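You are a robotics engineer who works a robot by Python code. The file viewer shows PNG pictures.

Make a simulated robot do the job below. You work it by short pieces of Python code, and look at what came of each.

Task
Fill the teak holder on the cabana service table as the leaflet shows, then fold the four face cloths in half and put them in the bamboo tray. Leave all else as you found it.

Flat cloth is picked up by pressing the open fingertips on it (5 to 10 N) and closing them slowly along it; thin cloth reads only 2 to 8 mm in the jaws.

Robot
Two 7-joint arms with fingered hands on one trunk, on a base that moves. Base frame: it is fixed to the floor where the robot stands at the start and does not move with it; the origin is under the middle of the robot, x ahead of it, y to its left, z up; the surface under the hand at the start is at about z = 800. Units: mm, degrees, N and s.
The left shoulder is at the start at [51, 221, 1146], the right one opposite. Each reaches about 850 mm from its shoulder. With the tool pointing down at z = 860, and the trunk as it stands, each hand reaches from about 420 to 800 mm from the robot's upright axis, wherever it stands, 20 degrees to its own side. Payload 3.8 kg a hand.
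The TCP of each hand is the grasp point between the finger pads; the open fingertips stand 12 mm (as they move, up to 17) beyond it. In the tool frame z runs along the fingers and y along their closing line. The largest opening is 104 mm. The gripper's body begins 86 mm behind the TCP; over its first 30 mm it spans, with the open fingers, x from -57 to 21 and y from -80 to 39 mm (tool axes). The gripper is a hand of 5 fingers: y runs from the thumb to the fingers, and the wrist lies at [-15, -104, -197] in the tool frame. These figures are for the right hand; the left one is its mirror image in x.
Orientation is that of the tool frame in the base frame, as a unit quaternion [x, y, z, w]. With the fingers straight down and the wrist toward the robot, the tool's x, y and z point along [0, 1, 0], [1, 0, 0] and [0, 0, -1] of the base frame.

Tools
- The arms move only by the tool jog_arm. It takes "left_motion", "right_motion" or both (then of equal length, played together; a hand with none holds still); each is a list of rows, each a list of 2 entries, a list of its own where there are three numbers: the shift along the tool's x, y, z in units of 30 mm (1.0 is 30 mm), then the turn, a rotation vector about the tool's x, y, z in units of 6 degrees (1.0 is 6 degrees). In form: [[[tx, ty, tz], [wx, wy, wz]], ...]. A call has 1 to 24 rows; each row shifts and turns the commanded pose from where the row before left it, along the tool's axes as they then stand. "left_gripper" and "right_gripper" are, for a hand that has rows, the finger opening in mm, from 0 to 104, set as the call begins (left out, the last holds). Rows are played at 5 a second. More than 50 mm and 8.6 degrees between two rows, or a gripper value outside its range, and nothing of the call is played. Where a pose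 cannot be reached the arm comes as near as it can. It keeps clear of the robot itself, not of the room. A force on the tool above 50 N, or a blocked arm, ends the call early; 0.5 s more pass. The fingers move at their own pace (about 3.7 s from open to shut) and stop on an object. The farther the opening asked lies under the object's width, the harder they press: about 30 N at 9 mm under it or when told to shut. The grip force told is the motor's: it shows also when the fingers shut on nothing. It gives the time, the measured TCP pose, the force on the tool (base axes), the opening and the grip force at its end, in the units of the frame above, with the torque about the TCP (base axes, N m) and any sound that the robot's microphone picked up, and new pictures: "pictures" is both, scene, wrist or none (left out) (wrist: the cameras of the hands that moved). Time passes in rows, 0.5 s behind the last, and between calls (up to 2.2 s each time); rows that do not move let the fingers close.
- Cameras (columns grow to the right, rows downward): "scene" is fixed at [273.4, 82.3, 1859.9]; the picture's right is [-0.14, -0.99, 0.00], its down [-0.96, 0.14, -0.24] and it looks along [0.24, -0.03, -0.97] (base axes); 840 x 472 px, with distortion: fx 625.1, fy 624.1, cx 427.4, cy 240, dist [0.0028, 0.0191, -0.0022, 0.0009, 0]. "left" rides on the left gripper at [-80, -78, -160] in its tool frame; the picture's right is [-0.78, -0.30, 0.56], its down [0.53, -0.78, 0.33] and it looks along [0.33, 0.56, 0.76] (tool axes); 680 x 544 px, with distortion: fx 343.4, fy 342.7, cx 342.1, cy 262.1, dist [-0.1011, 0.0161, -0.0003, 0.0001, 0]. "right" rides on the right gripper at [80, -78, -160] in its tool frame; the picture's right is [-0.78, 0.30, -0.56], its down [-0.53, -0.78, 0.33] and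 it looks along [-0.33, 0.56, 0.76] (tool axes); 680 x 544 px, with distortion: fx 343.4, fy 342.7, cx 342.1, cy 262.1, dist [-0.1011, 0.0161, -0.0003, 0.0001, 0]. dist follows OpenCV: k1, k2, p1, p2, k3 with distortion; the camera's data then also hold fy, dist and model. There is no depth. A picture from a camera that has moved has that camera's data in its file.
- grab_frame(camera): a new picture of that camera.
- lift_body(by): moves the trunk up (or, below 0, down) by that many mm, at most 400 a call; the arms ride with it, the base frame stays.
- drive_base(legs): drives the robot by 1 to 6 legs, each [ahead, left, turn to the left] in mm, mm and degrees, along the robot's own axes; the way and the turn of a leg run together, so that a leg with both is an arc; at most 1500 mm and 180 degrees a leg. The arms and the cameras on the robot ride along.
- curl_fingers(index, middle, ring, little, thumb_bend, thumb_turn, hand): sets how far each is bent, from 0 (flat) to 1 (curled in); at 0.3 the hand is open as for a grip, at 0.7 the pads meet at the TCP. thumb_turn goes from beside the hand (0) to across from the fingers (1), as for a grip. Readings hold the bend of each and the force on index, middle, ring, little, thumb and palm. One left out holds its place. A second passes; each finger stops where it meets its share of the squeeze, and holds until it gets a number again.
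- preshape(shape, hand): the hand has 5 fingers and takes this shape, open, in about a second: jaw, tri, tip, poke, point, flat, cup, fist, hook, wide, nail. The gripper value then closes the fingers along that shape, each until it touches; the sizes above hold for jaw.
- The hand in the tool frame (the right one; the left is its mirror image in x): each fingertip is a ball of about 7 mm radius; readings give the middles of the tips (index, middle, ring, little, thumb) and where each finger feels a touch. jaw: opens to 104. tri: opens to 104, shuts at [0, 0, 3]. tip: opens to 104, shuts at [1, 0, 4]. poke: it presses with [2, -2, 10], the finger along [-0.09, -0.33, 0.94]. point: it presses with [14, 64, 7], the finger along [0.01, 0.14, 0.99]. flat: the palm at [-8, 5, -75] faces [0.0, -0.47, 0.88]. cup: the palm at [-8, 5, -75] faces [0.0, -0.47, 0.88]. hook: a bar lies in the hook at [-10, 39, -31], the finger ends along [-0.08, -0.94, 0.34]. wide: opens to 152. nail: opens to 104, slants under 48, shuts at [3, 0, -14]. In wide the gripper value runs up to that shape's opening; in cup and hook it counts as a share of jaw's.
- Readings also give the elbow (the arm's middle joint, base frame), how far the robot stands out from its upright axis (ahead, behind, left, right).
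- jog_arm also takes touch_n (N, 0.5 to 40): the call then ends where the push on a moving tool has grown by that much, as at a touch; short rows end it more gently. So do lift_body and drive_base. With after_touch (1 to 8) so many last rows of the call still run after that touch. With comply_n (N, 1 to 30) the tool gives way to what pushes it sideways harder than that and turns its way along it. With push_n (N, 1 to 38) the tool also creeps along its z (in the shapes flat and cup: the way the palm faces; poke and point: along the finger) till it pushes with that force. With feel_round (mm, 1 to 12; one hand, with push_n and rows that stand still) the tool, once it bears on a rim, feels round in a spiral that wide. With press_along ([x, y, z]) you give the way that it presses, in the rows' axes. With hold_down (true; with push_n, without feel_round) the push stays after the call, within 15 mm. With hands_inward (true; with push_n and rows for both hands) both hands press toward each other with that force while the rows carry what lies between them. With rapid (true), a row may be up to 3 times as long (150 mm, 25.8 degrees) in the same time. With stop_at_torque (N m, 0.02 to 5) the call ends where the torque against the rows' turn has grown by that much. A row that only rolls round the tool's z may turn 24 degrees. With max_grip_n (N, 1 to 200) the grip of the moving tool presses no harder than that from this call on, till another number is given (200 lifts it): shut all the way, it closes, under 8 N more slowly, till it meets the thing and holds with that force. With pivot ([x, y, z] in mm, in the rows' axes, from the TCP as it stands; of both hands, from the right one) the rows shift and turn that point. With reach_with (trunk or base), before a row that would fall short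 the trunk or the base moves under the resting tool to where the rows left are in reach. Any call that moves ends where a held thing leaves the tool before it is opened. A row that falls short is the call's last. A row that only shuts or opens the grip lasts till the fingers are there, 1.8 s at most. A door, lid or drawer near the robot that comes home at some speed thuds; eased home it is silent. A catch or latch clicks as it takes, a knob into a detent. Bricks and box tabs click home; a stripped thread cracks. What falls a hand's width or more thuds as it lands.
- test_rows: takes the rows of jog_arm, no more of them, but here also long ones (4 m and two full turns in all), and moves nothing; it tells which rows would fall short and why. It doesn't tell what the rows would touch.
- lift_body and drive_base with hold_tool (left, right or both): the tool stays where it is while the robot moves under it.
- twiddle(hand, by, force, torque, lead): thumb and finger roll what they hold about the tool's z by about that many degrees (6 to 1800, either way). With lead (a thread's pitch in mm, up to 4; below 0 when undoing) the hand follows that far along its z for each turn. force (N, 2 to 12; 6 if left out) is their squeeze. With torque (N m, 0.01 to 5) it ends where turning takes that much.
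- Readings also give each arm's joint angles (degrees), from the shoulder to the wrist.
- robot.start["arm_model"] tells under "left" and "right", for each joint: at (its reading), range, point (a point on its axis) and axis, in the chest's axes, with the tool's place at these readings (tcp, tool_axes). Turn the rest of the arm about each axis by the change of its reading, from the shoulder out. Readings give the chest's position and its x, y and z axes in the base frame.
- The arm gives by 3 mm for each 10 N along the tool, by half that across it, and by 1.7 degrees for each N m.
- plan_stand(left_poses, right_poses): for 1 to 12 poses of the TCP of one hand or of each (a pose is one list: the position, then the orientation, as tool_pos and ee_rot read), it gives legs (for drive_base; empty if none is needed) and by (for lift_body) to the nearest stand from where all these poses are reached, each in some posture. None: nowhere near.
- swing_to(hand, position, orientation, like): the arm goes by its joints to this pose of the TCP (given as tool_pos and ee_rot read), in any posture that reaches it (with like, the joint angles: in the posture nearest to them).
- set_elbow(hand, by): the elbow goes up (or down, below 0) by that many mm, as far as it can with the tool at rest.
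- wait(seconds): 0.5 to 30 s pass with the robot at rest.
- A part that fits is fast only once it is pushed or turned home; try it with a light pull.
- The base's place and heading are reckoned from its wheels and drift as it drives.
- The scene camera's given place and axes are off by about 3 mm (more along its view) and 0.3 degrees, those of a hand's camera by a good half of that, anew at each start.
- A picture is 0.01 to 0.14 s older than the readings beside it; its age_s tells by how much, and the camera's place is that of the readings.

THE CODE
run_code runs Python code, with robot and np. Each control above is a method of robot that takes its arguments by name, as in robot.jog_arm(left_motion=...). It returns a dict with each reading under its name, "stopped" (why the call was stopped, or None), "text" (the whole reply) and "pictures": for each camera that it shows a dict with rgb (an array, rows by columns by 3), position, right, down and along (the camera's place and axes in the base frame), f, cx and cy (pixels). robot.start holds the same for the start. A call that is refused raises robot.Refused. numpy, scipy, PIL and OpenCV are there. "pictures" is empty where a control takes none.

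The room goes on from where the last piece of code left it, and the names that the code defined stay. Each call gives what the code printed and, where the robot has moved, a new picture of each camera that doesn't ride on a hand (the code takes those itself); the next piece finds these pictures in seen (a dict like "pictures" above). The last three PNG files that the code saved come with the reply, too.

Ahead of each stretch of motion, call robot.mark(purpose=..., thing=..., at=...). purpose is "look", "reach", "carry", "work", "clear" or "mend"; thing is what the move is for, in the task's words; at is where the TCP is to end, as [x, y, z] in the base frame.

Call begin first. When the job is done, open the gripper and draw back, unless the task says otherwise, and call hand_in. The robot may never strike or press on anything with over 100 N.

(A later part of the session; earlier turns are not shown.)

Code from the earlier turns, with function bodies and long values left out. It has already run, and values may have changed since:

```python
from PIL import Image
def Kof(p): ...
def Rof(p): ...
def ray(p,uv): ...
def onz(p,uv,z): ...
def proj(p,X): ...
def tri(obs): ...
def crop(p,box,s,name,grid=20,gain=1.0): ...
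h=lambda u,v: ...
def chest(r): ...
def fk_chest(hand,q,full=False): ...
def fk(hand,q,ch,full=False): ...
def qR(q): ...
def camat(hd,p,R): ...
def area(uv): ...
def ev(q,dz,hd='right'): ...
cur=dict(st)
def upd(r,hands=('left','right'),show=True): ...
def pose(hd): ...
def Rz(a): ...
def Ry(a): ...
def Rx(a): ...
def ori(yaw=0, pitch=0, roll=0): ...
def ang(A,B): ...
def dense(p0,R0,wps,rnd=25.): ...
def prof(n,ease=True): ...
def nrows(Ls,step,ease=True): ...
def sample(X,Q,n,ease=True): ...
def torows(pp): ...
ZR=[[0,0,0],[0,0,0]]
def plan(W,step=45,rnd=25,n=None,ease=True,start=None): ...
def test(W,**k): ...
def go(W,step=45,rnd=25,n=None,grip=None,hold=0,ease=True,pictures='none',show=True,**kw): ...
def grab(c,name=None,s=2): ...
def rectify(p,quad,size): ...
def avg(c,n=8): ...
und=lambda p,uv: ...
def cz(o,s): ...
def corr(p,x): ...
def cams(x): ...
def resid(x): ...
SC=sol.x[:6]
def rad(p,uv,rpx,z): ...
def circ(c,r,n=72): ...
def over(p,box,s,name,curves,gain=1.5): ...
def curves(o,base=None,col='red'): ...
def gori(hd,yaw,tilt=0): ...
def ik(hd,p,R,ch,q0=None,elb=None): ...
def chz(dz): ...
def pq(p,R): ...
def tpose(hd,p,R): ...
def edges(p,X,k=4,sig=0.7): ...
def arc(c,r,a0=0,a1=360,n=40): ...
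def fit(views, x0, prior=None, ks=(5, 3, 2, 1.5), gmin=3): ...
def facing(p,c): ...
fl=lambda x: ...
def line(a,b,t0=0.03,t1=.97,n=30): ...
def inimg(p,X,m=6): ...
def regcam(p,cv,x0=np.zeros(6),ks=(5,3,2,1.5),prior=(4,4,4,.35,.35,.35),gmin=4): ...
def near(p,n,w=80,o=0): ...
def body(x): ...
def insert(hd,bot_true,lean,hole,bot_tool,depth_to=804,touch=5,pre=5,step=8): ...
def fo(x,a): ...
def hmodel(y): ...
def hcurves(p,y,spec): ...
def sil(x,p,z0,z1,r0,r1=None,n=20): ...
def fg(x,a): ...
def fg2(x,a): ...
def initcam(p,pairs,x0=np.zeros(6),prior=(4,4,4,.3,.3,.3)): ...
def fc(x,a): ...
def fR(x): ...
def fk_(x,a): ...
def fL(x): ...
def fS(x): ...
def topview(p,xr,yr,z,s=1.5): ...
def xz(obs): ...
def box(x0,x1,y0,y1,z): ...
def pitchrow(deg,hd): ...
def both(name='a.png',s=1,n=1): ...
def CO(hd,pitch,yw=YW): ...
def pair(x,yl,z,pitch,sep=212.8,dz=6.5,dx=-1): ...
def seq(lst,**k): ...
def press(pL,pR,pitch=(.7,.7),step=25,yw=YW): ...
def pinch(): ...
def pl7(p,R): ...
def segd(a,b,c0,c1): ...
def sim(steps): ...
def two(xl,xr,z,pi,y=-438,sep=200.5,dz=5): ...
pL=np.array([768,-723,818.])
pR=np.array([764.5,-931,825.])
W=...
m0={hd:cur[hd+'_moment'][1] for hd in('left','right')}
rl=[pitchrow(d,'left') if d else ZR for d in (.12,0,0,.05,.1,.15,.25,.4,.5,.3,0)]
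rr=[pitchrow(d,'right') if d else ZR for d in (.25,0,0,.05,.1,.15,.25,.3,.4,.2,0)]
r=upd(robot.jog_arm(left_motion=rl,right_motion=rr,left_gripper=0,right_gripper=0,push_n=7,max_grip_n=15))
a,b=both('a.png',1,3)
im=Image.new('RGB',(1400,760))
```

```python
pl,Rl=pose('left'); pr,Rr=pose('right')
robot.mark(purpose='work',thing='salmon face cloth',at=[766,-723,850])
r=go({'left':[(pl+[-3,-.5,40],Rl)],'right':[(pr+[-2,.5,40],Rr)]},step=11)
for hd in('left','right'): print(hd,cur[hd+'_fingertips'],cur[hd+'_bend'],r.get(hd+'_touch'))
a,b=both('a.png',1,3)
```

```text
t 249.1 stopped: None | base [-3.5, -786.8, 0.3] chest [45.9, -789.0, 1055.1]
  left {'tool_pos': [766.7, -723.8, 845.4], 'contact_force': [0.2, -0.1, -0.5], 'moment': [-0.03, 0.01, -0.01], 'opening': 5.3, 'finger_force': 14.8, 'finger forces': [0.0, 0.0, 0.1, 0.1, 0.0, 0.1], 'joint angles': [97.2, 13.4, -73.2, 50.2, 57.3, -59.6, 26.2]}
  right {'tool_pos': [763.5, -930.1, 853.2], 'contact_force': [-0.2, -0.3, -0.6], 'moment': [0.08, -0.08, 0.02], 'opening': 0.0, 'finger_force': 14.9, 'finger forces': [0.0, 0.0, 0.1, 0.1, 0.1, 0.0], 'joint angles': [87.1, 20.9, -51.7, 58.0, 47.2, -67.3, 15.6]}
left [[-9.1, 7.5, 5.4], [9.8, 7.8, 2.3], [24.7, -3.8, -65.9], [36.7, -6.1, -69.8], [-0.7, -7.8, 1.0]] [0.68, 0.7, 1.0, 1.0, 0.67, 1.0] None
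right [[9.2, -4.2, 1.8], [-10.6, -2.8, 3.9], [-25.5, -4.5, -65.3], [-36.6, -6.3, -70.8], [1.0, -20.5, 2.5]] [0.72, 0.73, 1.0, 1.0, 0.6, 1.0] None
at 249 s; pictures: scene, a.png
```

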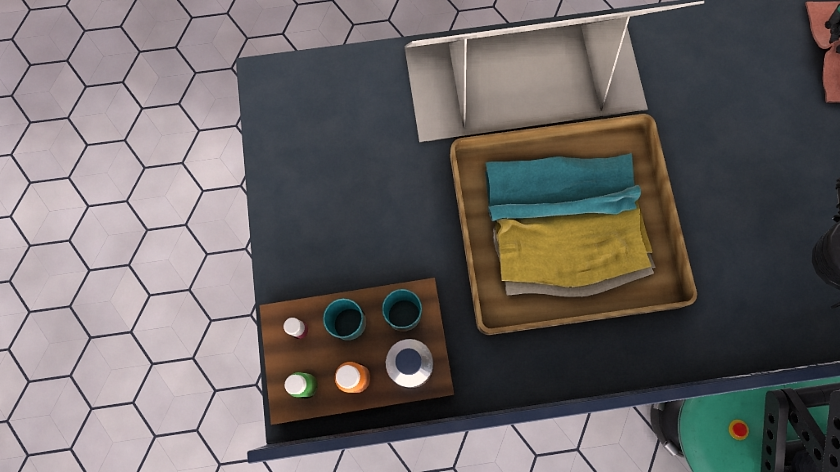

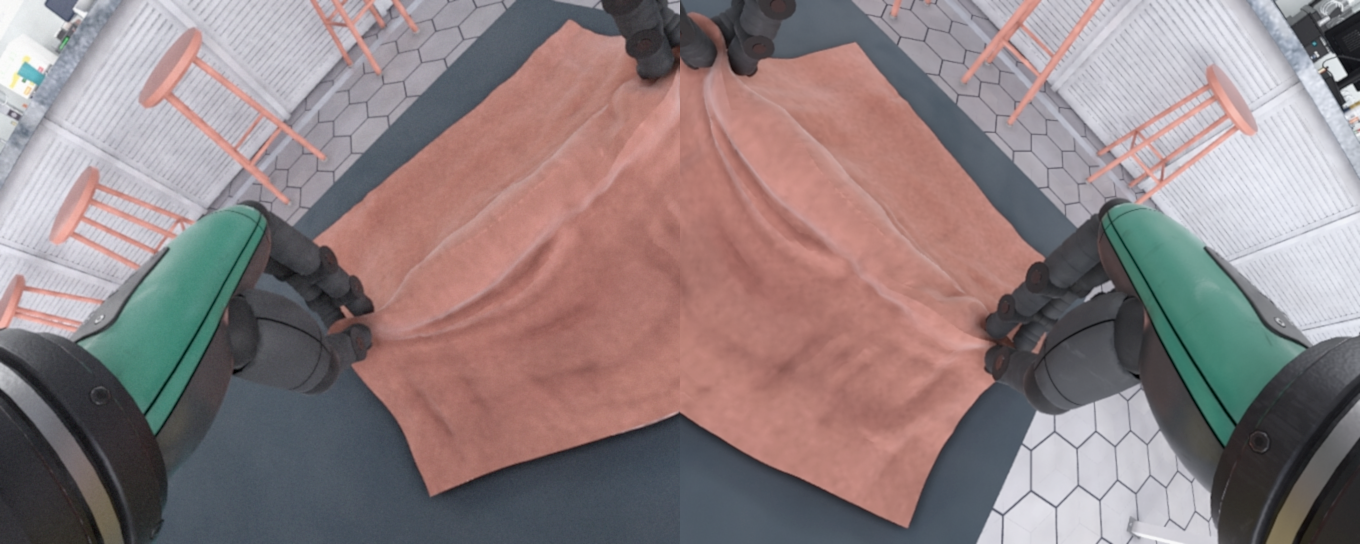

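```python
K=dict(sep=210,dz=5.5,dx=6)
W=seq([(768,-722,890,2),(770,-720,955,1),(740,-712,1005,0),(620,-684,1020,-3)],**K)
test(W,step=22,rnd=30)
robot.mark(purpose='work',thing='salmon face cloth',at=[620,-684,1020])
r=go(W,step=22,rnd=30)
print(cur['left_elbow'],cur['right_elbow'])
for hd in('left','right'): print(hd,cur[hd+'_fingertips'])
a,b=both('a.png',1,3)
```

```text
15 rows: every row is in reach
left fingertips at the last pose, as now bent (base frame): [[625.0, -693.0, 1015.0], [630.0, -675.0, 1017.0], [625.0, -657.0, 1086.0], [626.0, -645.0, 1090.0], [612.0, -682.0, 1019.0]]
right fingertips at the last pose, as now bent (base frame): [[620.0, -887.0, 1024.0], [625.0, -905.0, 1023.0], [631.0, -920.0, 1090.0], [631.0, -932.0, 1096.0], [606.0, -898.0, 1024.0]]
t 253.5 stopped: None | base [-3.5, -786.8, 0.3] chest [46.1, -788.9, 1054.1]
  left {'tool_pos': [620.5, -683.2, 1019.1], 'contact_force': [0.3, -1.2, -0.3], 'moment': [-0.01, 0.03, 0.01], 'opening': 4.6, 'finger_force': 15.1, 'finger forces': [0.1, 0.0, 0.0, 0.0, 0.1, 0.0], 'joint angles': [108.6, 33.8, -64.5, 87.6, 70.1, -90.3, 37.2]}
  right {'tool_pos': [626.0, -894.4, 1025.6], 'contact_force': [-0.3, 0.8, -0.5], 'moment': [0.08, -0.08, 0.0], 'opening': 0.0, 'finger_force': 15.3, 'finger forces': [0.1, 0.1, 0.1, 0.0, 0.0, 0.0], 'joint angles': [97.1, 26.3, -45.8, 86.4, 55.6, -101.0, 31.6]}
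[339.0, -426.1, 1071.0] [357.0, -1118.8, 1025.1]
left [[-8.8, 6.8, 4.8], [9.8, 7.8, 2.3], [24.7, -3.8, -65.9], [36.7, -6.1, -69.8], [-0.7, -8.2, 2.3]]
right [[9.2, -4.2, 1.8], [-10.6, -2.8, 3.9], [-25.5, -4.5, -65.3], [-36.6, -6.3, -70.8], [1.0, -20.5, 2.5]]
at 254 s; pictures: scene, a.png
```

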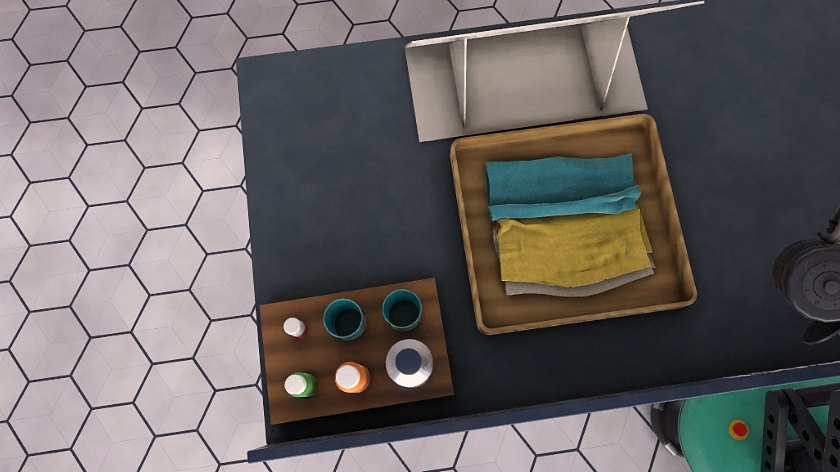

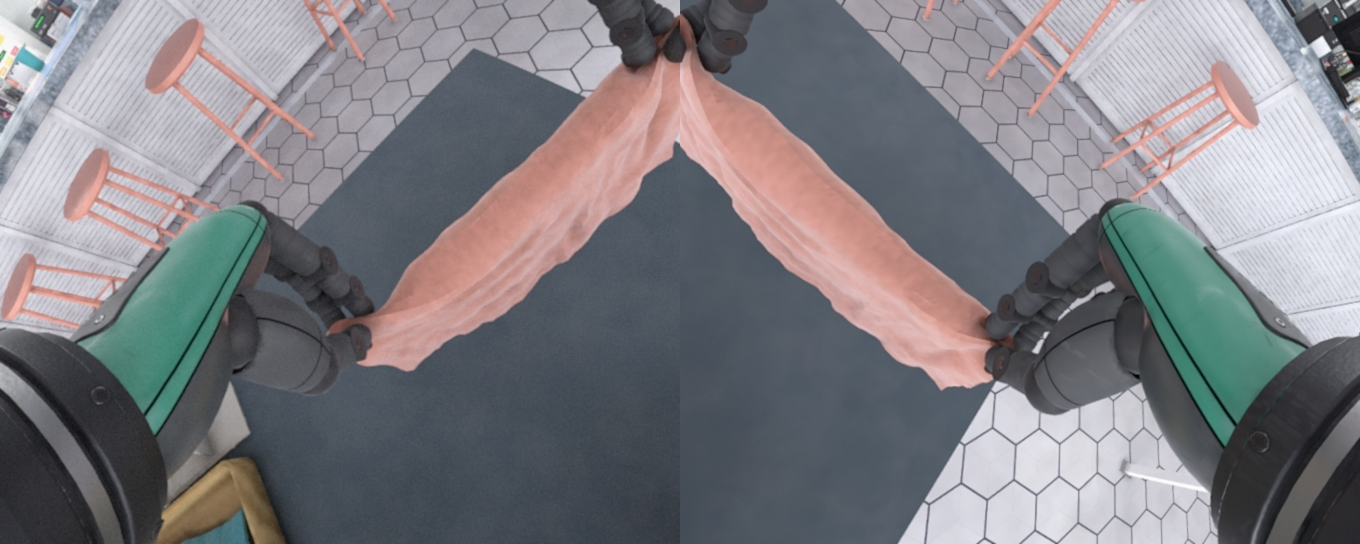

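```python
for dz,by in((50,-377),(90,-377)):
    print('---'); sim([(-789,dz,620,-683,1020,-3),(by,dz,620,-683+789+by,1020,-3),(by,dz,500,-170,1015,-9),(by,dz,400,-82,1000,-14),(by,dz,372,-82,955,-15),(by,dz,420,-82,935,-15),(by,dz,460,-82,900,-15),(by,dz,505,-82,850,-15)])
```

```text
---
-789 50 620 -683 1020  | e=0 q=[ 88.  35. -75.  84.  62. -72.  38.] elb=[ 293. -425. 1170.] flask 568 | e=0 q=[ 75.  28. -55.  84.  50. -83.  32.] elb=[  297. -1124.  1118.]
-377 50 620 -271 1020  | e=0 q=[ 88.  35. -75.  84.  62. -72.  38.] elb=[ 293.  -13. 1170.] flask 231 | e=0 q=[ 75.  28. -55.  84.  50. -83.  32.] elb=[ 297. -712. 1118.]
-377 50 500 -170 1015  | e=0 q=[ 84.  63. -72. 112.  72. -75.  38.] elb=[ 197.   90. 1176.] flask 231 | e=0 q=[ 73.  21. -59. 102.  49. -97.  52.] elb=[ 303. -681. 1102.]
-377 50 400 -82 1000  | e=0 q=[ 83.  88. -74. 127.  83. -71.  29.] elb=[  77.  135. 1198.] flask 259 | e=0 q=[  71.    9.  -64.  107.   47. -106.   68.] elb=[ 309. -617. 1086.]
-377 50 372 -82 955  | e=0 q=[ 78.  93. -78. 131.  79. -64.  30.] elb=[  55.  137. 1199.] flask 237 | e=0 q=[  66.   11.  -69.  111.   44. -104.   71.] elb=[ 297. -626. 1061.]
-377 50 420 -82 935  | e=0 q=[ 77.  83. -79. 121.  77. -64.  29.] elb=[  99.  131. 1184.] flask 212 | e=0 q=[ 66.  11. -69. 102.  43. -97.  65.] elb=[ 298. -626. 1064.]
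-377 50 460 -82 900  | e=0 q=[ 75.  75. -81. 111.  74. -60.  27.] elb=[ 135.  119. 1167.] flask 184 | e=0 q=[ 66.  10. -70.  92.  42. -90.  60.] elb=[ 297. -621. 1060.]
-377 50 505 -82 850  | e=0 q=[ 73.  66. -83.  97.  73. -55.  23.] elb=[ 175.   98. 1144.] flask 153 | e=0 q=[ 65.   7. -71.  78.  41. -80.  54.] elb=[ 295. -604. 1055.]
---
-789 90 620 -683 1020  | e=0 q=[ 83.  34. -77.  81.  60. -67.  38.] elb=[ 284. -431. 1197.] flask 583 | e=0 q=[ 70.  27. -57.  81.  48. -77.  32.] elb=[  283. -1122.  1146.]
-377 90 620 -271 1020  | e=0 q=[ 83.  34. -77.  81.  60. -67.  38.] elb=[ 284.  -19. 1197.] flask 257 | e=0 q=[ 70.  27. -57.  81.  48. -77.  32.] elb=[ 283. -710. 1146.]
-377 90 500 -170 1015  | e=0 q=[ 79.  62. -76. 110.  69. -70.  38.] elb=[ 189.   87. 1206.] flask 257 | e=0 q=[ 67.  22. -61. 100.  46. -92.  51.] elb=[ 286. -683. 1127.]
-377 90 400 -82 1000  | e=0 q=[ 77.  86. -77. 124.  78. -65.  29.] elb=[  76.  134. 1232.] flask 269 | e=0 q=[  65.   10.  -67.  105.   43. -101.   66.] elb=[ 290. -623. 1109.]
-377 90 372 -82 955  | e=0 q=[ 72.  90. -82. 128.  73. -59.  31.] elb=[  59.  136. 1232.] flask 243 | e=0 q=[ 60.  12. -71. 108.  40. -99.  70.] elb=[ 276. -632. 1086.]
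-377 90 420 -82 935  | e=0 q=[ 72.  80. -82. 117.  72. -58.  29.] elb=[ 102.  127. 1215.] flask 221 | e=0 q=[ 61.  11. -71.  98.  40. -92.  64.] elb=[ 279. -627. 1090.]
-377 90 460 -82 900  | e=0 q=[ 70.  72. -84. 106.  71. -55.  27.] elb=[ 138.  113. 1196.] flask 195 | e=0 q=[ 61.   9. -72.  87.  39. -85.  58.] elb=[ 279. -617. 1088.]
-377 90 505 -82 850  | e=0 q=[ 68.  62. -85.  91.  72. -51.  22.] elb=[ 178.   87. 1170.] flask 167 | e=0 q=[ 60.   5. -73.  71.  39. -74.  52.] elb=[ 278. -594. 1085.]
at 254 s; pictures: none, as the robot has not moved
```

```python
robot.mark(purpose='carry',thing='salmon face cloth',at=[620,-273,1020])
r=upd(robot.lift_body(by=160,hold_tool='both'))
assert not r['stopped']
r=upd(robot.drive_base(legs=[[0,410,0]]))
print(cur['left_elbow'],cur['right_elbow'])
a,b=both('a.png',1,3); Sx=corr(avg('scene',4),SC); crop(Sx,(580,60,840,220),5,'b.png',gain=1.3)
K=dict(sep=210.5,dz=5.5,dx=5)
W2=seq([(500,-170,1018,-9),(400,-82,1010,-14),(372,-82,960,-15),(420,-82,935,-15),(460,-82,900,-15),(505,-82,850,-15)],**K); test(W2,step=45)
```

```text
t 256.7 stopped: None | base [-3.5, -786.8, 0.3] chest [-9.8, -789.2, 1220.2]
  left {'tool_pos': [619.8, -683.0, 1018.6], 'contact_force': [0.2, -1.0, -0.2], 'moment': [0.01, 0.02, 0.01], 'opening': 4.6, 'finger_force': 15.3, 'finger forces': [0.0, 0.0, 0.1, 0.0, 0.0, 0.0], 'joint angles': [85.1, 33.3, -76.3, 81.4, 62.2, -69.0, 36.5]}
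  right {'tool_pos': [626.1, -893.6, 1023.9], 'contact_force': [-0.3, 0.5, -0.2], 'moment': [0.07, -0.06, 0.0], 'opening': 0.0, 'finger_force': 15.0, 'finger forces': [0.1, 0.1, 0.1, 0.0, 0.0, 0.0], 'joint angles': [72.8, 28.0, -56.0, 79.9, 49.9, -78.7, 30.1]}
t 260.3 stopped: None | base [-7.8, -381.2, 0.1] chest [-15.7, -383.5, 1220.2]
  left {'tool_pos': [614.3, -275.9, 1020.0], 'contact_force': [-0.1, -1.3, -0.5], 'moment': [-0.01, -0.04, 0.02], 'opening': 4.6, 'finger_force': 15.4, 'finger forces': [0.0, 0.1, 0.1, 0.0, 0.1, 0.0], 'joint angles': [85.2, 33.3, -76.2, 81.3, 62.3, -69.0, 36.4]}
  right {'tool_pos': [620.2, -487.6, 1025.8], 'contact_force': [-0.4, 0.6, -0.5], 'moment': [0.11, -0.1, 0.01], 'opening': 0.0, 'finger_force': 14.8, 'finger forces': [0.0, 0.1, 0.1, 0.0, 0.1, 0.0], 'joint angles': [72.9, 28.1, -55.9, 80.1, 50.0, -78.9, 30.1]}
[278.9, -23.9, 1184.1] [283.1, -717.8, 1135.1]
14 rows: every row is in reach
left fingertips at the last pose, as now bent (base frame): [[509.0, -93.0, 844.0], [514.0, -74.0, 844.0], [524.0, -57.0, 913.0], [525.0, -45.0, 917.0], [497.0, -82.0, 850.0]]
right fingertips at the last pose, as now bent (base frame): [[504.0, -285.0, 855.0], [509.0, -303.0, 852.0], [528.0, -318.0, 917.0], [530.0, -330.0, 923.0], [490.0, -296.0, 857.0]]
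at 260 s; pictures: scene, a.png, b.png
```

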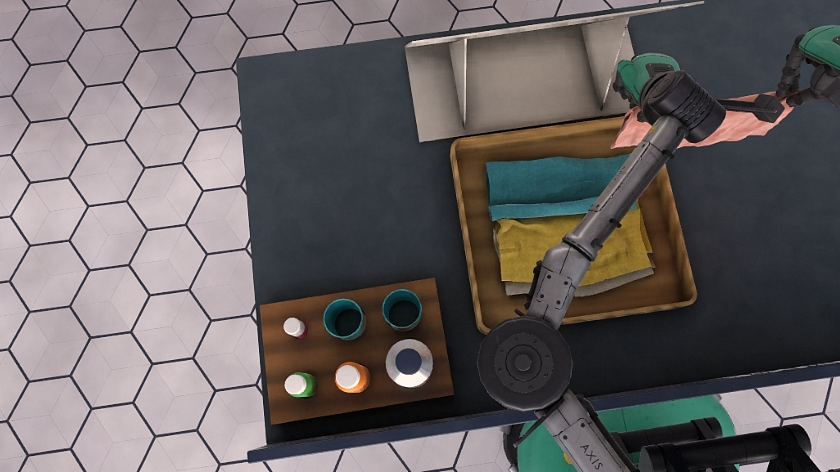

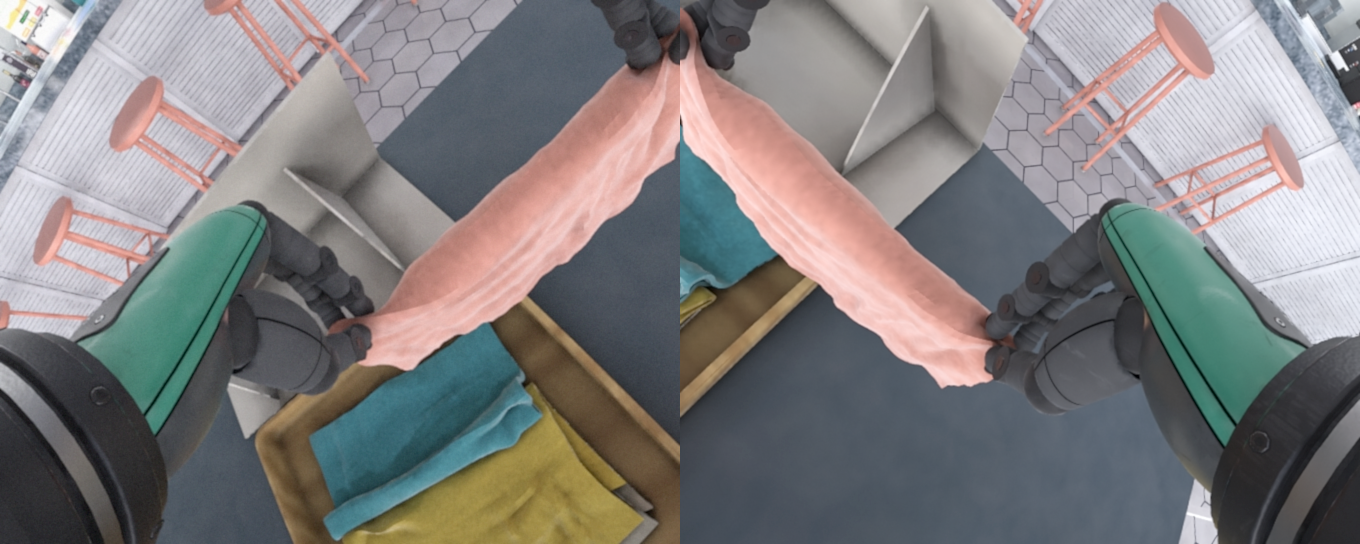

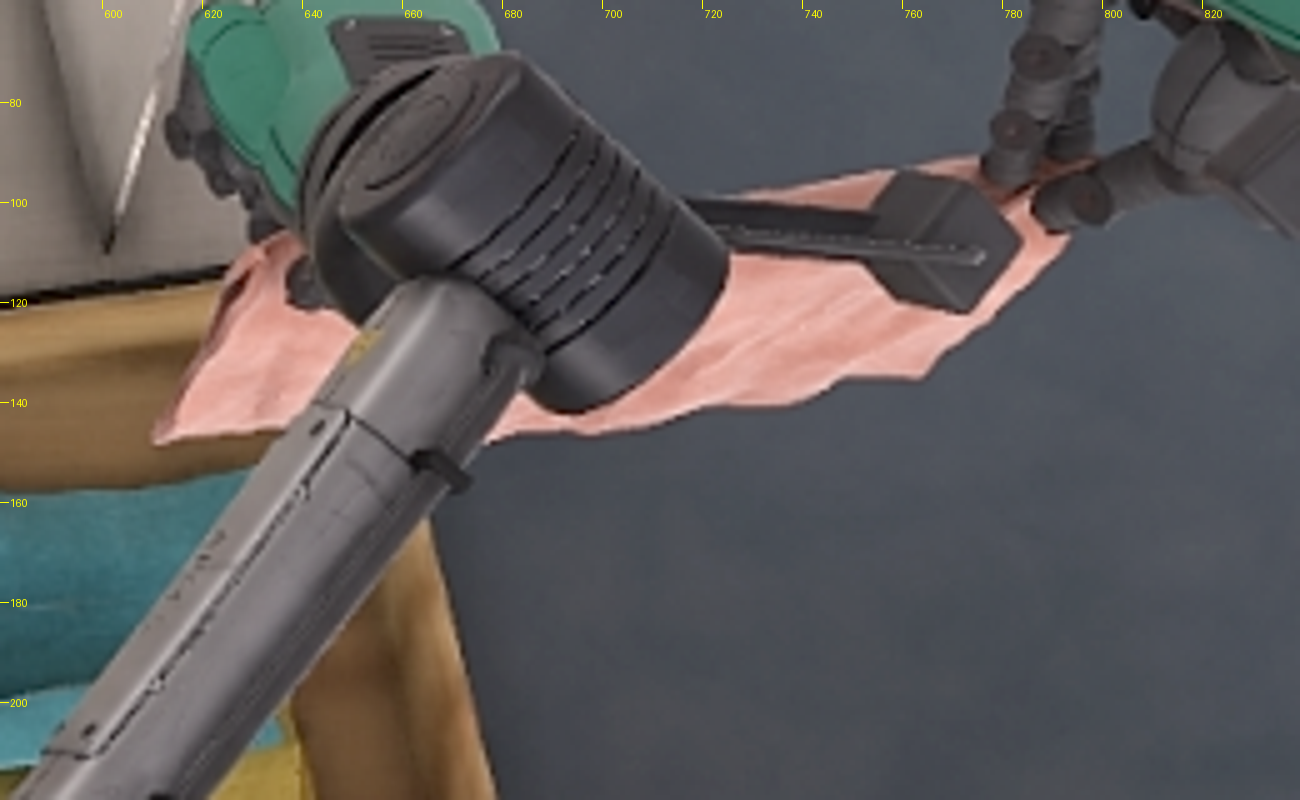

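```python
W=seq([(500,-165,1020,-9),(410,-86,1012,-14),(398,-86,992,-15)],**K)
robot.mark(purpose='carry',thing='salmon face cloth',at=[398,-86,992])
r=go(W,step=28,rnd=40)
print(cur['left_elbow'],cur['right_elbow'])
a,b=both('a.png',1,4); Sx=corr(avg('scene',4),SC)
crop(Sx,(430,140,730,400),4.5,'b.png',gain=1.3)
```

```text
t 263.4 stopped: None | base [-7.8, -381.3, 0.1] chest [-15.5, -383.3, 1220.1]
  left {'tool_pos': [397.8, -86.5, 991.5], 'contact_force': [0.4, -0.7, -0.5], 'moment': [-0.03, 0.04, 0.0], 'opening': 4.4, 'finger_force': 15.3, 'finger forces': [0.0, 0.0, 0.0, 0.0, 0.1, 0.1], 'joint angles': [75.4, 85.0, -72.3, 123.3, 80.4, -68.6, 28.1]}
  right {'tool_pos': [402.3, -296.0, 997.5], 'contact_force': [-0.1, 0.1, -0.3], 'moment': [0.13, -0.05, 0.01], 'opening': 0.0, 'finger_force': 14.4, 'finger forces': [0.0, 0.0, 0.0, 0.0, 0.0, 0.0], 'joint angles': [70.4, 12.6, -68.3, 104.3, 49.3, -99.6, 67.8]}
[74.1, 126.9, 1209.0] [295.9, -638.9, 1110.0]
at 265 s; pictures: scene, a.png, b.png
```

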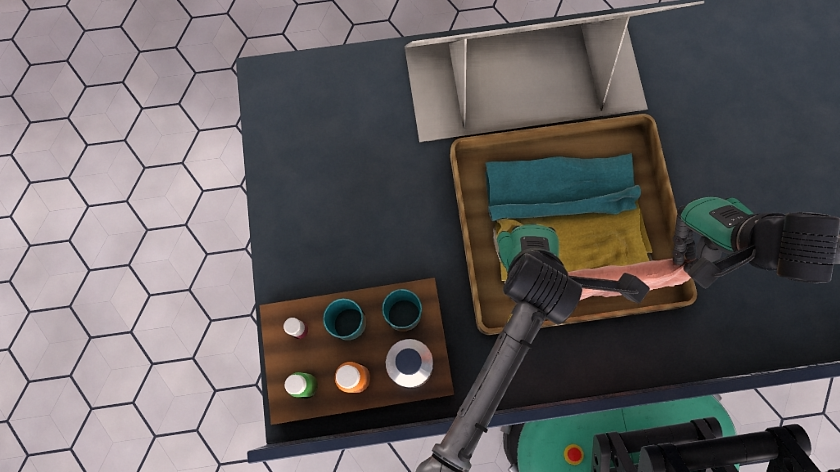

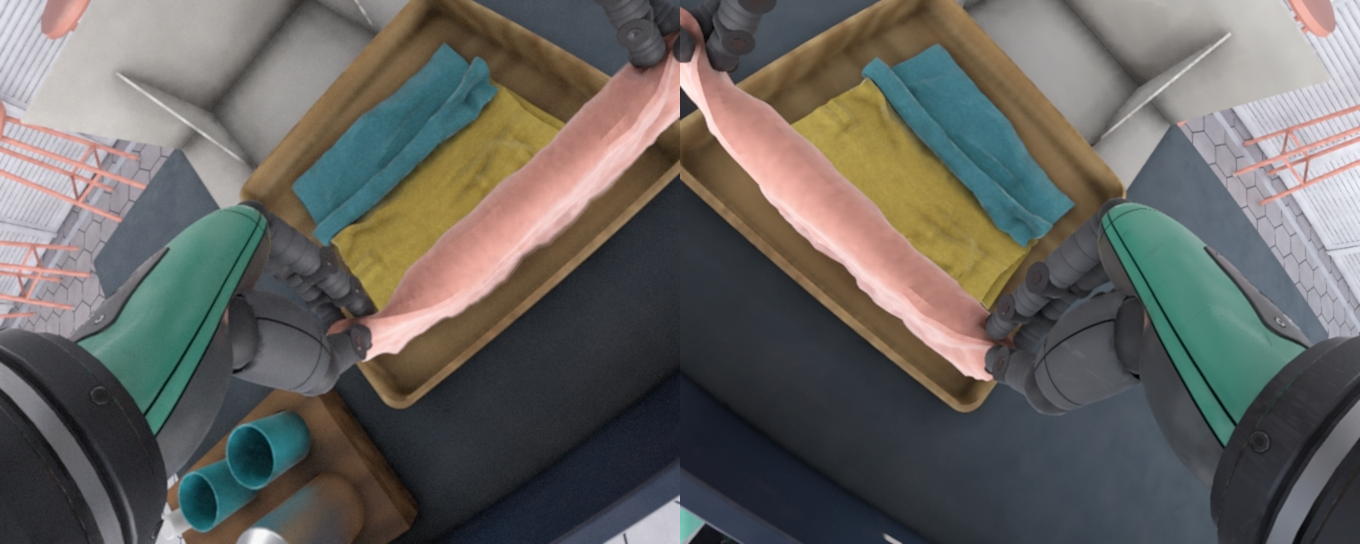

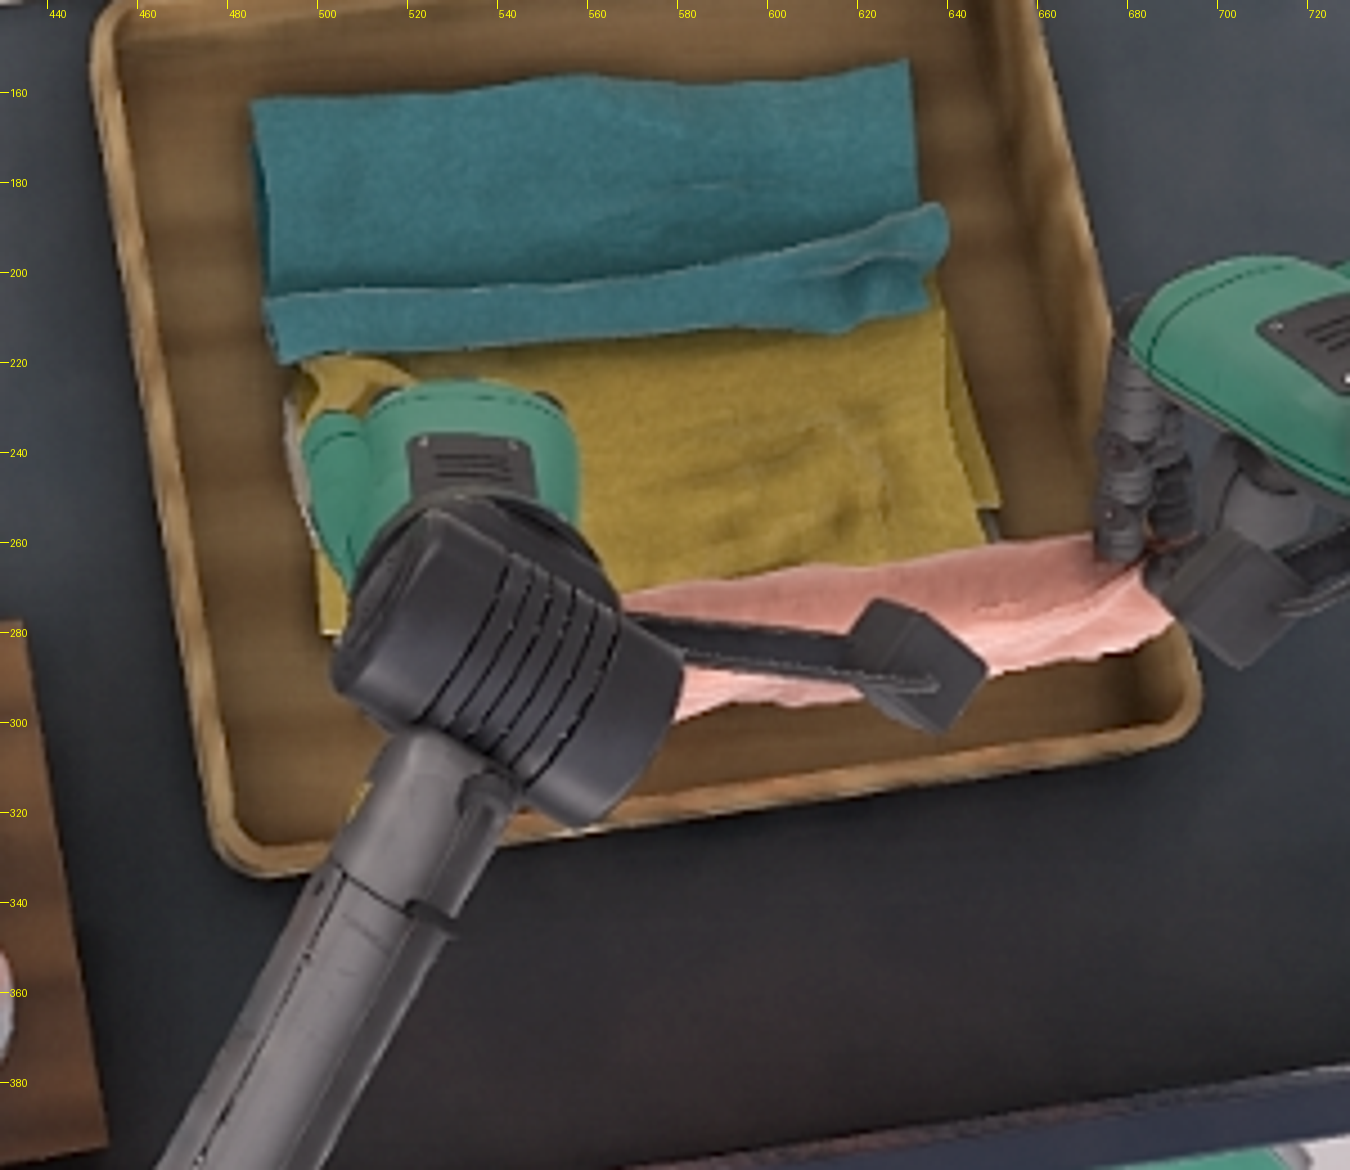

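```python
robot.mark(purpose='work',thing='salmon face cloth',at=[498,-86,843])
r=go(seq([(372,-86,966,-15),(372,-86,940,-15),(414,-86,927,-15),(450,-86,898,-15)],**K),step=14,rnd=10)
a,b=both('a.png',1,3); Sx=corr(avg('scene',3),SC)
crop(Sx,(430,140,730,400),4.5,'b.png',gain=1.3); print(cur['left_elbow'])
```

```text
t 268.5 stopped: None | base [-7.8, -381.3, 0.1] chest [-15.7, -383.0, 1219.7]
  left {'tool_pos': [449.4, -86.1, 897.5], 'contact_force': [0.1, -1.2, -0.4], 'moment': [0.01, 0.01, 0.01], 'opening': 4.4, 'finger_force': 14.6, 'finger forces': [0.0, 0.0, 0.1, 0.0, 0.1, 0.0], 'joint angles': [70.8, 73.4, -80.4, 108.0, 73.3, -58.5, 25.9]}
  right {'tool_pos': [454.9, -296.3, 903.5], 'contact_force': [-0.2, 0.6, 0.0], 'moment': [0.08, -0.06, 0.0], 'opening': 0.0, 'finger_force': 14.7, 'finger forces': [0.0, 0.1, 0.1, 0.1, 0.0, 0.1], 'joint angles': [64.9, 11.6, -72.8, 89.6, 43.3, -85.6, 59.5]}
[124.8, 110.0, 1177.1]
at 269 s; pictures: scene, a.png, b.png
```

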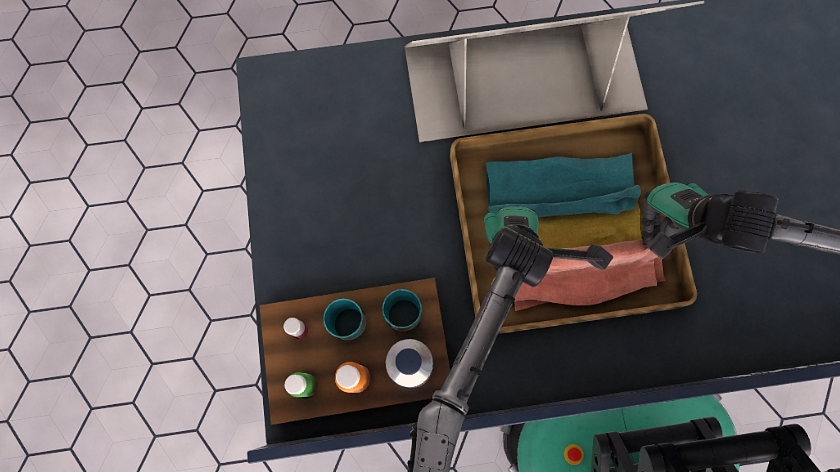

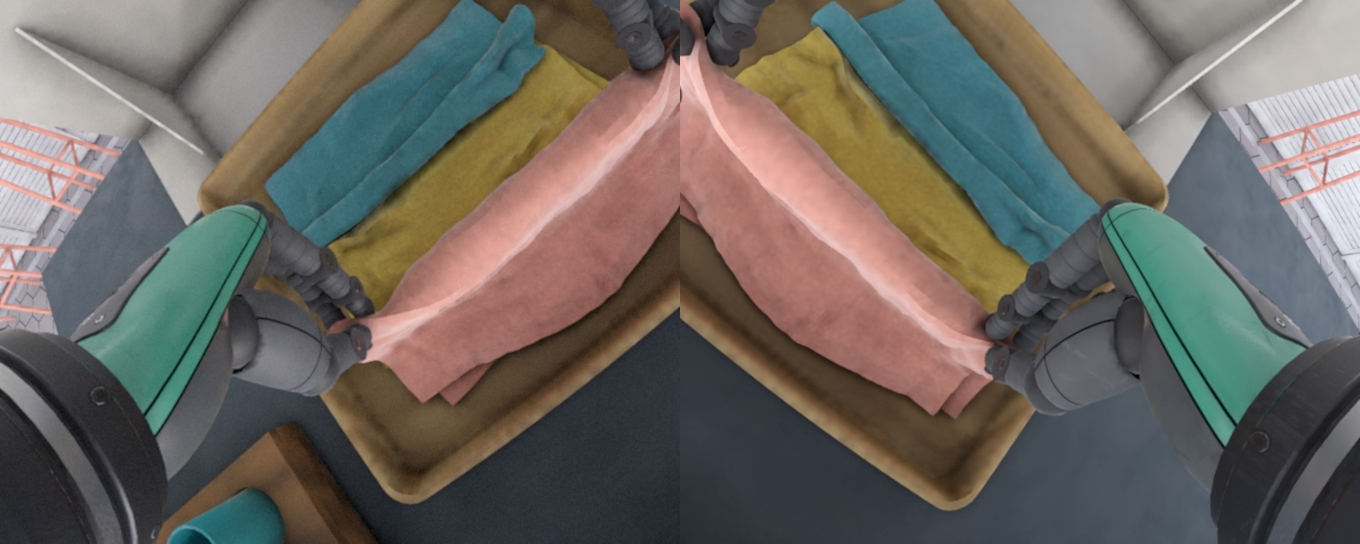

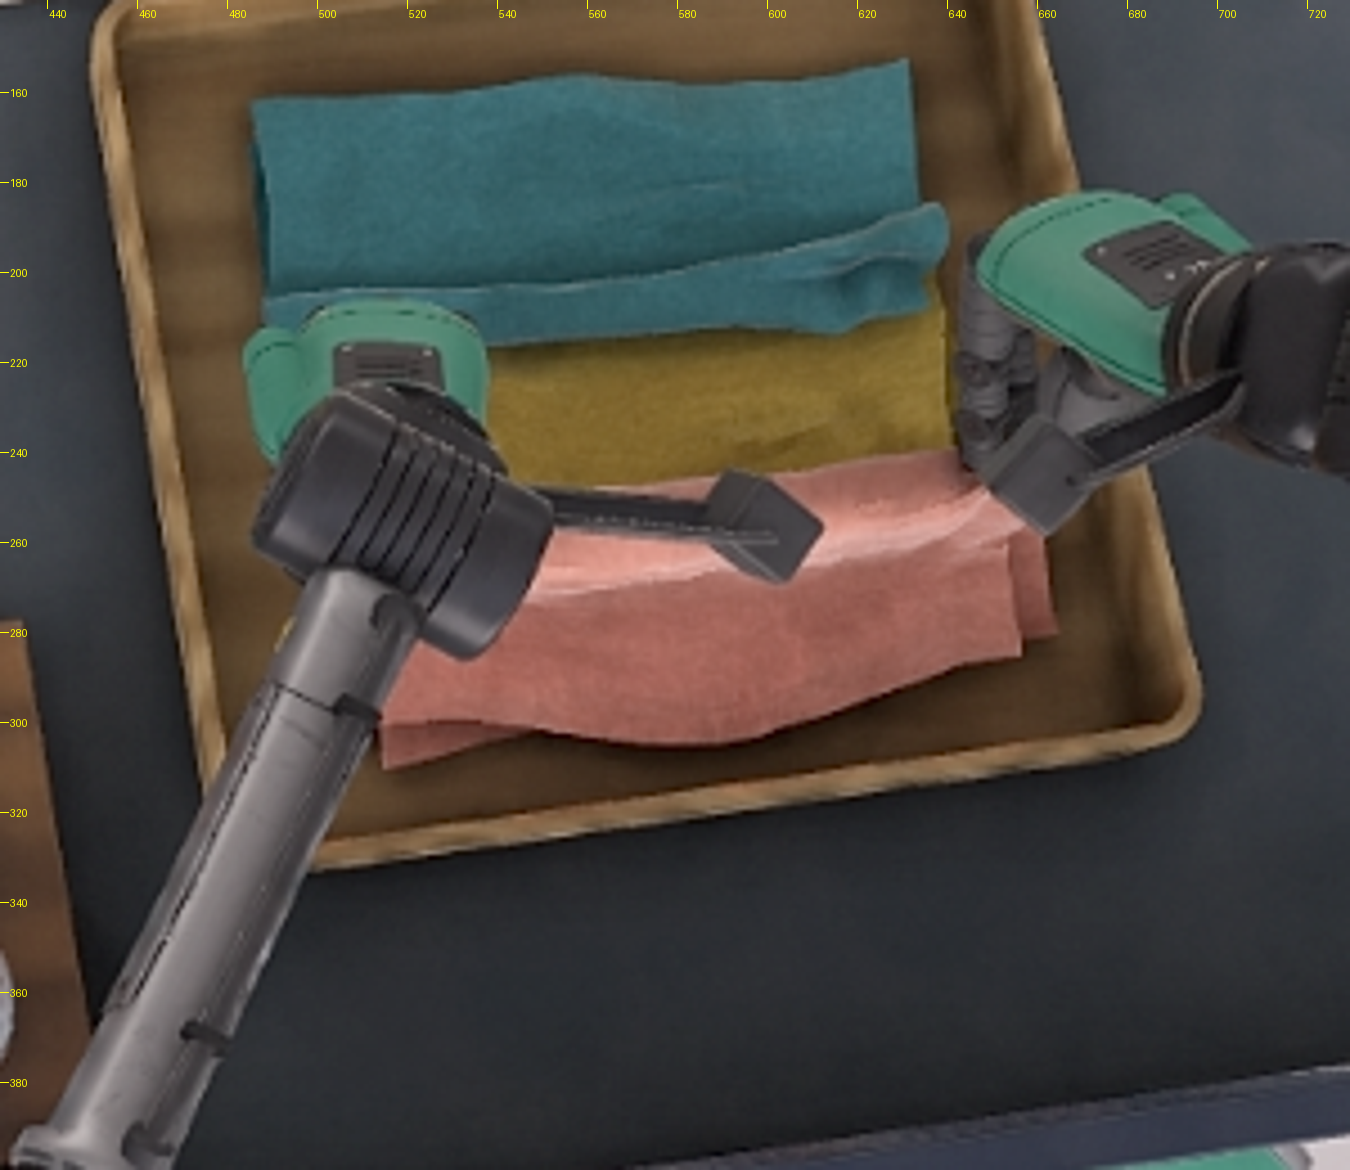

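```python
r=go(seq([(470,-86,872,-15),(487,-86,843,-15)],sep=210,dz=5.5,dx=11),step=13,rnd=20)
a,b=both('a.png',1,3); Sx=corr(avg('scene',3),SC)
crop(Sx,(430,100,730,360),4.5,'b.png',gain=1.3); print(cur['left_elbow'])
```

```text
t 270.3 stopped: None | base [-7.8, -381.3, 0.1] chest [-15.6, -383.0, 1219.3]
  left {'tool_pos': [488.0, -85.7, 843.3], 'contact_force': [0.3, -0.8, 0.3], 'moment': [-0.03, 0.02, 0.01], 'opening': 4.4, 'finger_force': 14.9, 'finger forces': [0.0, 0.0, 0.0, 0.0, 0.0, 0.0], 'joint angles': [67.2, 64.4, -81.7, 95.3, 70.7, -53.1, 23.0]}
  right {'tool_pos': [498.4, -295.6, 848.6], 'contact_force': [-0.3, 0.5, 0.2], 'moment': [0.07, -0.08, -0.01], 'opening': 0.0, 'finger_force': 15.1, 'finger forces': [0.0, 0.1, 0.0, 0.0, 0.0, 0.0], 'joint angles': [63.6, 7.8, -74.9, 74.9, 42.2, -74.8, 53.7]}
[159.0, 90.0, 1151.0]
at 270 s; pictures: scene, a.png, b.png
```

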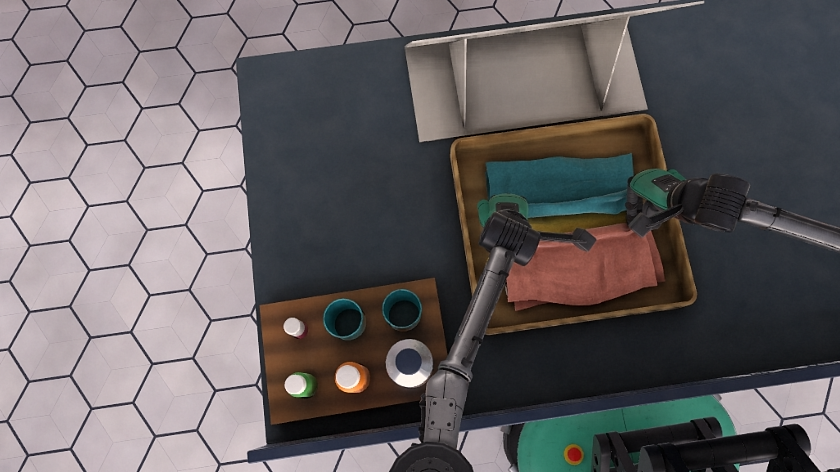

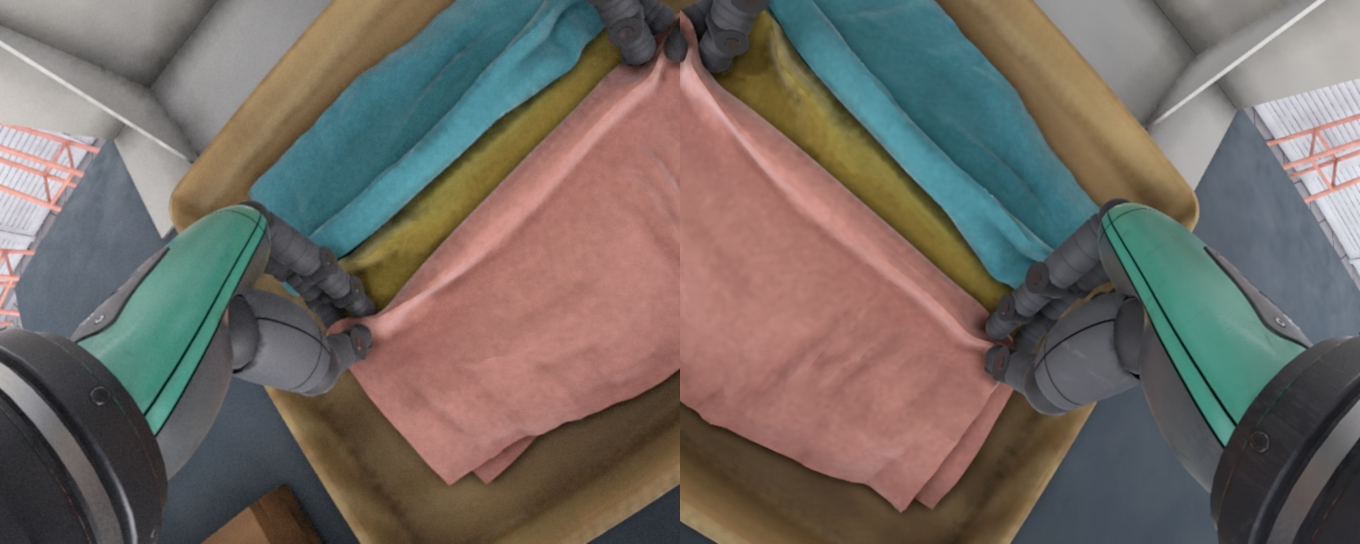

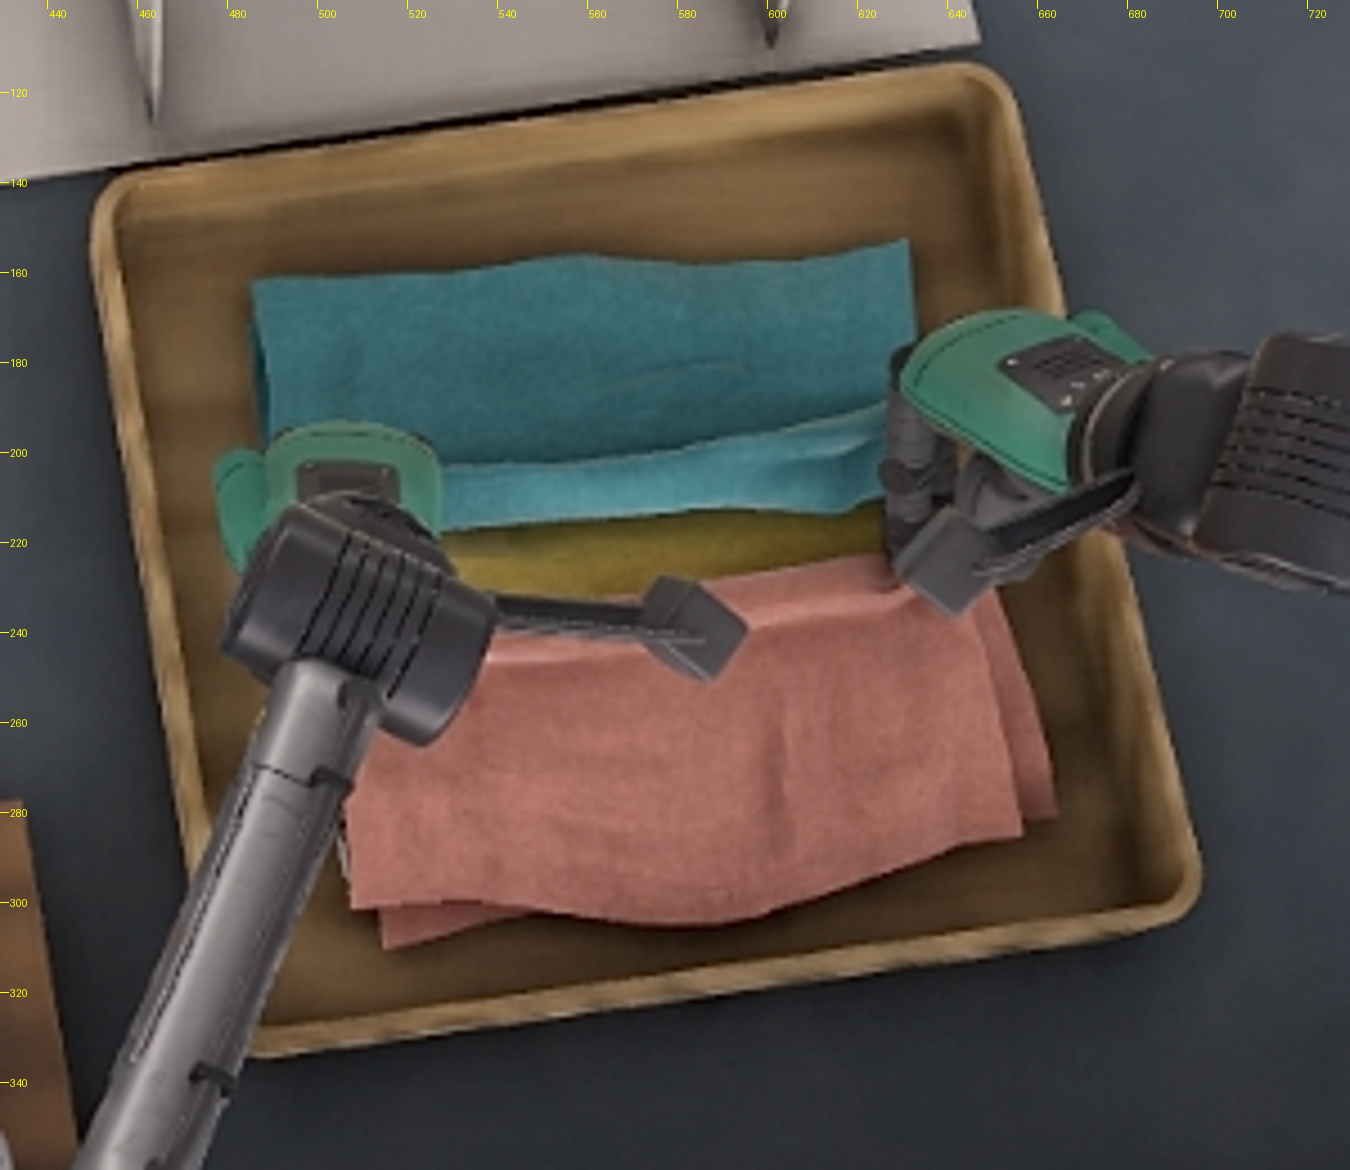

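```python
pl,Rl=pose('left'); pr,Rr=pose('right')
robot.mark(purpose='clear',thing='salmon face cloth',at=[493,-87,846])
r=go({'left':[(pl+[5,-1.5,2],Rl)],'right':[(pr+[5,1.5,2],Rr)]},n=3,grip={'left':26,'right':26},hold=2)
a,b=both('a.png',1,3)
crop(corr(grab('scene'),SC),(430,100,730,360),4.5,'b.png',gain=1.3)
```

```text
t 271.8 stopped: None | base [-7.8, -381.3, 0.1] chest [-15.7, -383.0, 1219.3]
  left {'tool_pos': [492.2, -86.8, 845.6], 'contact_force': [0.2, -0.3, -0.5], 'moment': [0.03, 0.02, 0.01], 'opening': 27.6, 'finger_force': 0.0, 'finger forces': [0.0, 0.2, 0.1, 0.0, 0.0, 0.0], 'joint angles': [67.5, 63.7, -81.4, 94.5, 70.9, -53.6, 22.7]}
  right {'tool_pos': [502.6, -294.4, 850.5], 'contact_force': [-0.2, -0.7, -0.1], 'moment': [0.13, -0.05, 0.01], 'opening': 25.8, 'finger_force': 0.0, 'finger forces': [0.0, 0.0, 0.0, 0.0, 0.0, 0.0], 'joint angles': [64.0, 7.2, -74.6, 73.6, 42.4, -74.7, 53.1]}
at 272 s; pictures: scene, a.png, b.png
```

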